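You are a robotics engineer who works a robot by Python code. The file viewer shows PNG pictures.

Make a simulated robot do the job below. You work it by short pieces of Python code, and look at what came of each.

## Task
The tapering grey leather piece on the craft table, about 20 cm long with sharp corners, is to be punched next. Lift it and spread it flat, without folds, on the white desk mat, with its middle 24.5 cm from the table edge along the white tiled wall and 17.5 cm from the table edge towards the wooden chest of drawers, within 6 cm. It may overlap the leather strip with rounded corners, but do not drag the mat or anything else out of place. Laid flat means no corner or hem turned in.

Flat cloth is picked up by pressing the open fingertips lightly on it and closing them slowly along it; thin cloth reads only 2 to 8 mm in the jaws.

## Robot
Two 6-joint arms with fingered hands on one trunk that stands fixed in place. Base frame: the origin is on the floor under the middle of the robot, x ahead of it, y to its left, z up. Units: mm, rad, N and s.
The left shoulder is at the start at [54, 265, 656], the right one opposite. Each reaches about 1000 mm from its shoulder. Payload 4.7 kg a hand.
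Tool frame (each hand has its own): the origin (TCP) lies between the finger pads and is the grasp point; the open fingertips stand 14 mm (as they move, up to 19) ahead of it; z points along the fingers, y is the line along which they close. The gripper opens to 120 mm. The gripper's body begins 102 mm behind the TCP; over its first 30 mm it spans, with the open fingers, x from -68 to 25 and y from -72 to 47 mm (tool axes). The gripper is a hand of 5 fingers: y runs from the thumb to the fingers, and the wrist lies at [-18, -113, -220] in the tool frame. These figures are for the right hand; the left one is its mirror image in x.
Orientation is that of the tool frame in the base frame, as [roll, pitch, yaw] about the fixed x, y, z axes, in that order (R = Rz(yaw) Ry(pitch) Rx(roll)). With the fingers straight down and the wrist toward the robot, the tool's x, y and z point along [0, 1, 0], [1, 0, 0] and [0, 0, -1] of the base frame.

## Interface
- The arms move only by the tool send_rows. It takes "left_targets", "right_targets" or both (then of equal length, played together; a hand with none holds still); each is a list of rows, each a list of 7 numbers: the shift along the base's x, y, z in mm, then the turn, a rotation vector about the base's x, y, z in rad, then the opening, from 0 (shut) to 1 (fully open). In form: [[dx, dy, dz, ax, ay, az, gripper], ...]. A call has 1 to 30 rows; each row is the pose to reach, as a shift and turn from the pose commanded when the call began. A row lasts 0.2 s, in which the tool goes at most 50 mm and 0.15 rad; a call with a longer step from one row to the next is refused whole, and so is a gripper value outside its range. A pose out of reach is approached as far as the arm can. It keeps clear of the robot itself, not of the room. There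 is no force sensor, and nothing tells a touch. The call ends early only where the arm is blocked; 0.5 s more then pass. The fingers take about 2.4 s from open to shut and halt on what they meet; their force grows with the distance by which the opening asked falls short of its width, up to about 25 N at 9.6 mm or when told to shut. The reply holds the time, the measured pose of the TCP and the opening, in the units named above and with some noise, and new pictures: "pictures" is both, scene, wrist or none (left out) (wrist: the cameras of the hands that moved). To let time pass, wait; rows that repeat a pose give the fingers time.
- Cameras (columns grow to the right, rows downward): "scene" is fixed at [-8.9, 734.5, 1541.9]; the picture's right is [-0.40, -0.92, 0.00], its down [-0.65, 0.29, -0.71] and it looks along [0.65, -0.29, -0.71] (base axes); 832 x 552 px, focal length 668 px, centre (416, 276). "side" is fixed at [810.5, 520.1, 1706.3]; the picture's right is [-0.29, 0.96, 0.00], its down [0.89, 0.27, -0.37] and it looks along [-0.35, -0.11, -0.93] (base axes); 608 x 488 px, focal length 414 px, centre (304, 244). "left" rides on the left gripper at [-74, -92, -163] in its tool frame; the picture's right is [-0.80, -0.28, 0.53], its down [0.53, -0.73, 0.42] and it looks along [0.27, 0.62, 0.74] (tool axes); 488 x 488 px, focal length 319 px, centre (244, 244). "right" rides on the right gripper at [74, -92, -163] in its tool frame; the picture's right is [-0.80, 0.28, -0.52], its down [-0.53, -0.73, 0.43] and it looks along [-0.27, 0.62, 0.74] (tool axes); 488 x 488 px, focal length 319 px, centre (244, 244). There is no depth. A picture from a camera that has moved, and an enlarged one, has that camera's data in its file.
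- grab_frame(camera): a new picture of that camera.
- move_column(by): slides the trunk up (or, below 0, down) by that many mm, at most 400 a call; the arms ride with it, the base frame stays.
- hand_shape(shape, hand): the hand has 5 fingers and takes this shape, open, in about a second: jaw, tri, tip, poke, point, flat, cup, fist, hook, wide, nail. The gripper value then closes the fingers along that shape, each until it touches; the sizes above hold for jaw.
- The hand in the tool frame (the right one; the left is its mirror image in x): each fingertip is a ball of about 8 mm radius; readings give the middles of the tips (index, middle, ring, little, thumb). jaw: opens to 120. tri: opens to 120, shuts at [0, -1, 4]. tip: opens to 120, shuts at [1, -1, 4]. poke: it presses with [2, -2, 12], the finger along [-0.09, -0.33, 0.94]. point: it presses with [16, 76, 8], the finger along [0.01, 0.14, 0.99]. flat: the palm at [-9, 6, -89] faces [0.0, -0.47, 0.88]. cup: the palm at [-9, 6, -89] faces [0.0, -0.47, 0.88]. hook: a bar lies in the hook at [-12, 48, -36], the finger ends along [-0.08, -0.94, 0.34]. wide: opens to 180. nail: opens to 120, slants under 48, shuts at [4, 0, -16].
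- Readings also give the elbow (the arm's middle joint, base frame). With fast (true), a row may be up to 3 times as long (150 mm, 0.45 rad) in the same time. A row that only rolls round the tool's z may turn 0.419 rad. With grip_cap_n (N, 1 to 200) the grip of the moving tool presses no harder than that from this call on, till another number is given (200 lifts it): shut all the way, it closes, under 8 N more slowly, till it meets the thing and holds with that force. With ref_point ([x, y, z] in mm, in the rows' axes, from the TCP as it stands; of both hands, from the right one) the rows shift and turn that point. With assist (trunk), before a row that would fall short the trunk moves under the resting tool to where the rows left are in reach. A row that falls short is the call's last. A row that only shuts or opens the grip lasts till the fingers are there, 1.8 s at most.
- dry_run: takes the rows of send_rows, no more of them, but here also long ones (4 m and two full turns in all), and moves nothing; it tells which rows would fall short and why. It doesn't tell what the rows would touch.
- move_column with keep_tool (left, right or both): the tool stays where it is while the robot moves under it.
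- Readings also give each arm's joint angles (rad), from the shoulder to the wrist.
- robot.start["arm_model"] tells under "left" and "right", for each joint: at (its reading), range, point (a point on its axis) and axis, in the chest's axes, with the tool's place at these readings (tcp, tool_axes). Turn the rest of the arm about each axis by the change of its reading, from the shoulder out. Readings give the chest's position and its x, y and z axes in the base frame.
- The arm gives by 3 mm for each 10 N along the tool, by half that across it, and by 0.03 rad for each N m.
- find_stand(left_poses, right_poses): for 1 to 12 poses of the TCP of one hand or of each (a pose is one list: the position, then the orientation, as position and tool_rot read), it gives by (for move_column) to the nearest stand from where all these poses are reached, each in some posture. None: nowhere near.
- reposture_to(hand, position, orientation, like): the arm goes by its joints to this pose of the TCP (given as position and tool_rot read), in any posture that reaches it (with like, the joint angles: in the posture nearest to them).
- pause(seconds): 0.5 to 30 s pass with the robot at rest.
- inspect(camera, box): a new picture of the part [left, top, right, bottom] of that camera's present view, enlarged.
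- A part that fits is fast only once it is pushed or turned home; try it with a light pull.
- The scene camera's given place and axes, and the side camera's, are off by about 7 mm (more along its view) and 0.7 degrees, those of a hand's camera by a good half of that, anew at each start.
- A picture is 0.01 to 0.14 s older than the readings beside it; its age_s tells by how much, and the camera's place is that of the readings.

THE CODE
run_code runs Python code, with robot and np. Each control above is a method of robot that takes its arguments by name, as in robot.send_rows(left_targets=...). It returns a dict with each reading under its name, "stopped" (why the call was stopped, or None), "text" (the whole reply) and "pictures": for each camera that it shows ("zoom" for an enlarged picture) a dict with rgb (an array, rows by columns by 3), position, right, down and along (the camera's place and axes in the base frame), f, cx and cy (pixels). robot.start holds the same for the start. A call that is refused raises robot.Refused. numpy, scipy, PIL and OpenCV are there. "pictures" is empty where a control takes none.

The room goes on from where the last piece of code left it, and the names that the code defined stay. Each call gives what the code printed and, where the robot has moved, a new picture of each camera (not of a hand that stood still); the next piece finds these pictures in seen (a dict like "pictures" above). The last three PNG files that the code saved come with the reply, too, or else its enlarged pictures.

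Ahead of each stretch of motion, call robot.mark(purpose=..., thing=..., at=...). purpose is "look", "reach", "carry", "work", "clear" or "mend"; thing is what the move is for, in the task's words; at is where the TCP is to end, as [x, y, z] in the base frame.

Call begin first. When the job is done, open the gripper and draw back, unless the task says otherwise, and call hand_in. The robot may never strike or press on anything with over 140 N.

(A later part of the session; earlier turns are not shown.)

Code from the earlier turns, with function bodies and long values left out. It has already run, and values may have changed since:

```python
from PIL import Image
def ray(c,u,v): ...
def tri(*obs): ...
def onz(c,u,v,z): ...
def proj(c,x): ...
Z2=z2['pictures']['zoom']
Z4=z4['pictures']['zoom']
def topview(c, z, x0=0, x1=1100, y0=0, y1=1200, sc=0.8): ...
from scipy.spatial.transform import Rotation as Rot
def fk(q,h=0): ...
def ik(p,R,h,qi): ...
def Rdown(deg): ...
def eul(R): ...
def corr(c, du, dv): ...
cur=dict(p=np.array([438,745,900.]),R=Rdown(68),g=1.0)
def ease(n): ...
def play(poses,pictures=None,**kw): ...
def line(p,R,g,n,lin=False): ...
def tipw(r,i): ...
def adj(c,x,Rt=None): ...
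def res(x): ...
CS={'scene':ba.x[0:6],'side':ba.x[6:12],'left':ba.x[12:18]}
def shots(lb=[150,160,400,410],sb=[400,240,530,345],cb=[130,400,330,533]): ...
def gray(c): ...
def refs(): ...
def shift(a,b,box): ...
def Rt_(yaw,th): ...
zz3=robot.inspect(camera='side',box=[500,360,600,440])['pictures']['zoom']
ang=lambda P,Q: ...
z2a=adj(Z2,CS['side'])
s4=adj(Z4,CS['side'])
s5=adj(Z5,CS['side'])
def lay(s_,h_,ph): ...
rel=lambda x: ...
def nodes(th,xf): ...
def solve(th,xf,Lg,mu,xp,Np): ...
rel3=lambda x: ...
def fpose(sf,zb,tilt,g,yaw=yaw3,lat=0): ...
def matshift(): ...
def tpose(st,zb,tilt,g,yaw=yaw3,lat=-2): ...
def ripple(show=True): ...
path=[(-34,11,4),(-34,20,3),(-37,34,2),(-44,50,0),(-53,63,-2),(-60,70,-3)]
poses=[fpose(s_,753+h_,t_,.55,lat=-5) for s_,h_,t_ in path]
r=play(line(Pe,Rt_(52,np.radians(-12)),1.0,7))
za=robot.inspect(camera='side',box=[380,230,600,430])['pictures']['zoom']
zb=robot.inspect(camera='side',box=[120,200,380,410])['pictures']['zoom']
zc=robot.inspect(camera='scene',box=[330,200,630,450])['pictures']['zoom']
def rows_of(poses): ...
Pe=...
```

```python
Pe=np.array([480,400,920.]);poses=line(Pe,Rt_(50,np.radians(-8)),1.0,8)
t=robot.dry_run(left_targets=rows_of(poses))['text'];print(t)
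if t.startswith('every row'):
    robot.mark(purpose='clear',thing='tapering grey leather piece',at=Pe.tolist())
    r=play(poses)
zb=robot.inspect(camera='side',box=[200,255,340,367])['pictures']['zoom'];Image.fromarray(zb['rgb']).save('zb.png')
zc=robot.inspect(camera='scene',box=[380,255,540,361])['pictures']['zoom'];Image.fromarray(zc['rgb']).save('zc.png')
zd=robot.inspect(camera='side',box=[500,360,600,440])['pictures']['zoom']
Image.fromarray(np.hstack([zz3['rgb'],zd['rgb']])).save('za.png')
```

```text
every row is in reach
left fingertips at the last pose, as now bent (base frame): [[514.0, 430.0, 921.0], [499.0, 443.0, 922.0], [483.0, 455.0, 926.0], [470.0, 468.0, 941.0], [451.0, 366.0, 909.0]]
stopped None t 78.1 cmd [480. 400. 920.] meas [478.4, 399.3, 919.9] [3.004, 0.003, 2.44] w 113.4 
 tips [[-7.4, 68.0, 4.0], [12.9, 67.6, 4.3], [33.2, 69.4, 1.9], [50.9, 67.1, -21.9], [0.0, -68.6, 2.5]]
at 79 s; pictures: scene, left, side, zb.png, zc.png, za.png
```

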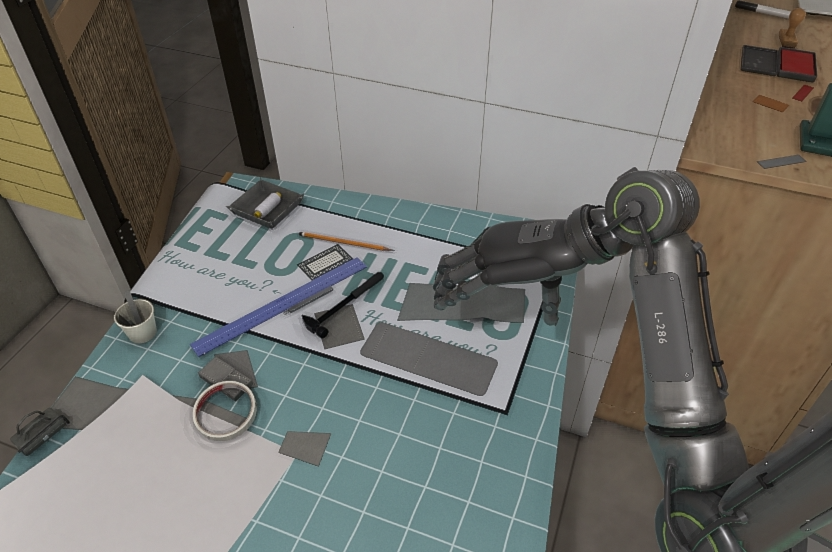

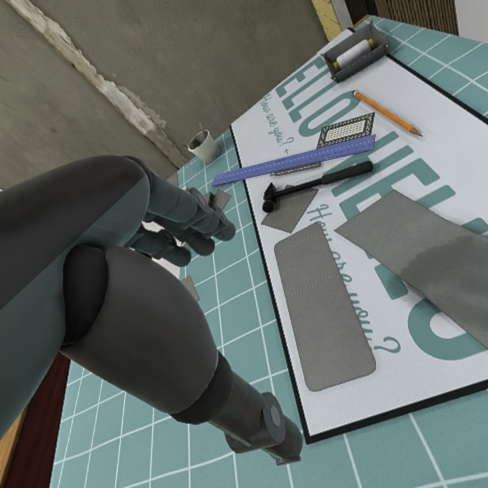

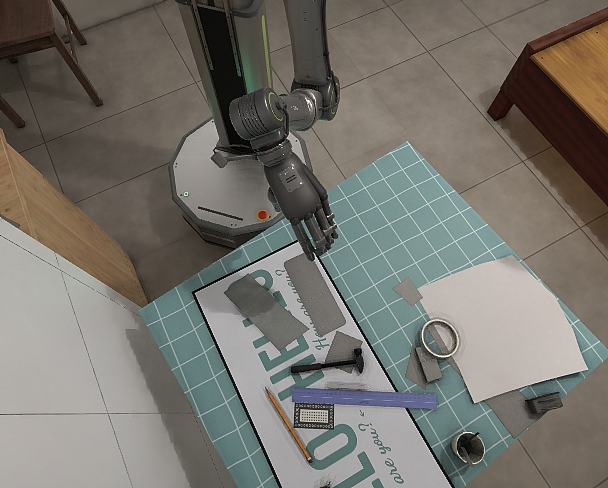

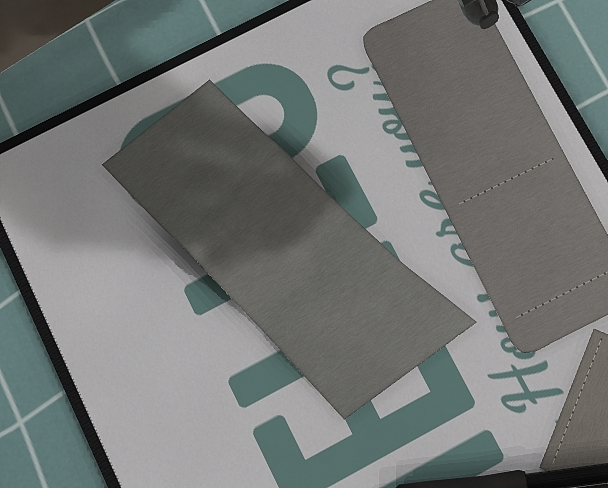

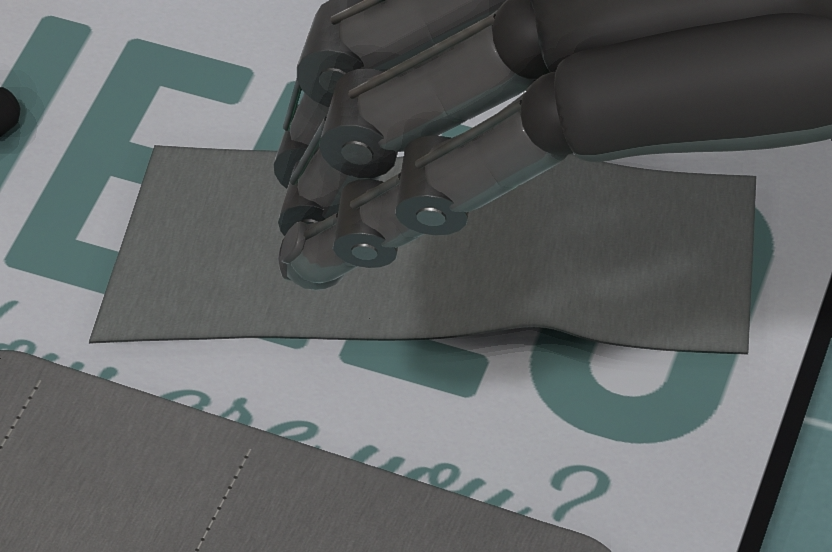

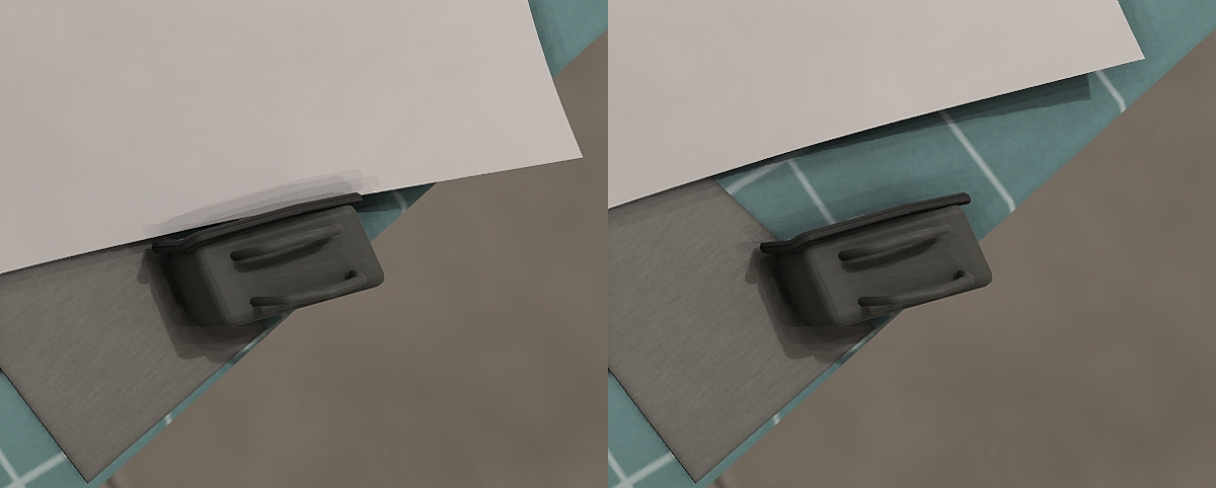

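```python
sd=adj(zb,CS['side']);sc=adj(zc,CS['scene'])
cs_=[tri((sd,*a),(sc,*b))[0] for a,b in [((346,418),(154,146)),((476,321),(90,342)),((209,80),(748,353)),((102,164),(756,177))]]
print(np.array(cs_));m=np.mean(cs_,0)
oo=onz(s4,45,258,750);e1=onz(s5,416,56,750)-oo;e2=onz(s4,170,487,750)-oo;e1/=np.linalg.norm(e1);e2/=np.linalg.norm(e2)
print('middle',m,'from wall edge',abs(np.cross(e2,m-oo)[2]),'from chest edge',abs(np.cross(e1,m-oo)[2]))
for a,b in [((272,429),(281,423)),((569,365),(559,341)),((398,76),(373,61))]: print('sheet corner shift',np.linalg.norm(onz(z2a,*b,755)-onz(z2a,*a,755)).round())
```

```text
[[705.81 428.68 754.86]
 [638.3  478.87 754.1 ]
 [553.75 298.81 752.93]
 [616.2  259.33 753.46]]
middle [628.51 366.42 753.84] from wall edge 243.7102147847067 from chest edge 171.0990130801809
sheet corner shift 10.0
sheet corner shift 21.0
sheet corner shift 27.0
at 79 s; pictures: none, as the robot has not moved
```

Request:
hand_in()

```text
Handed in.
```

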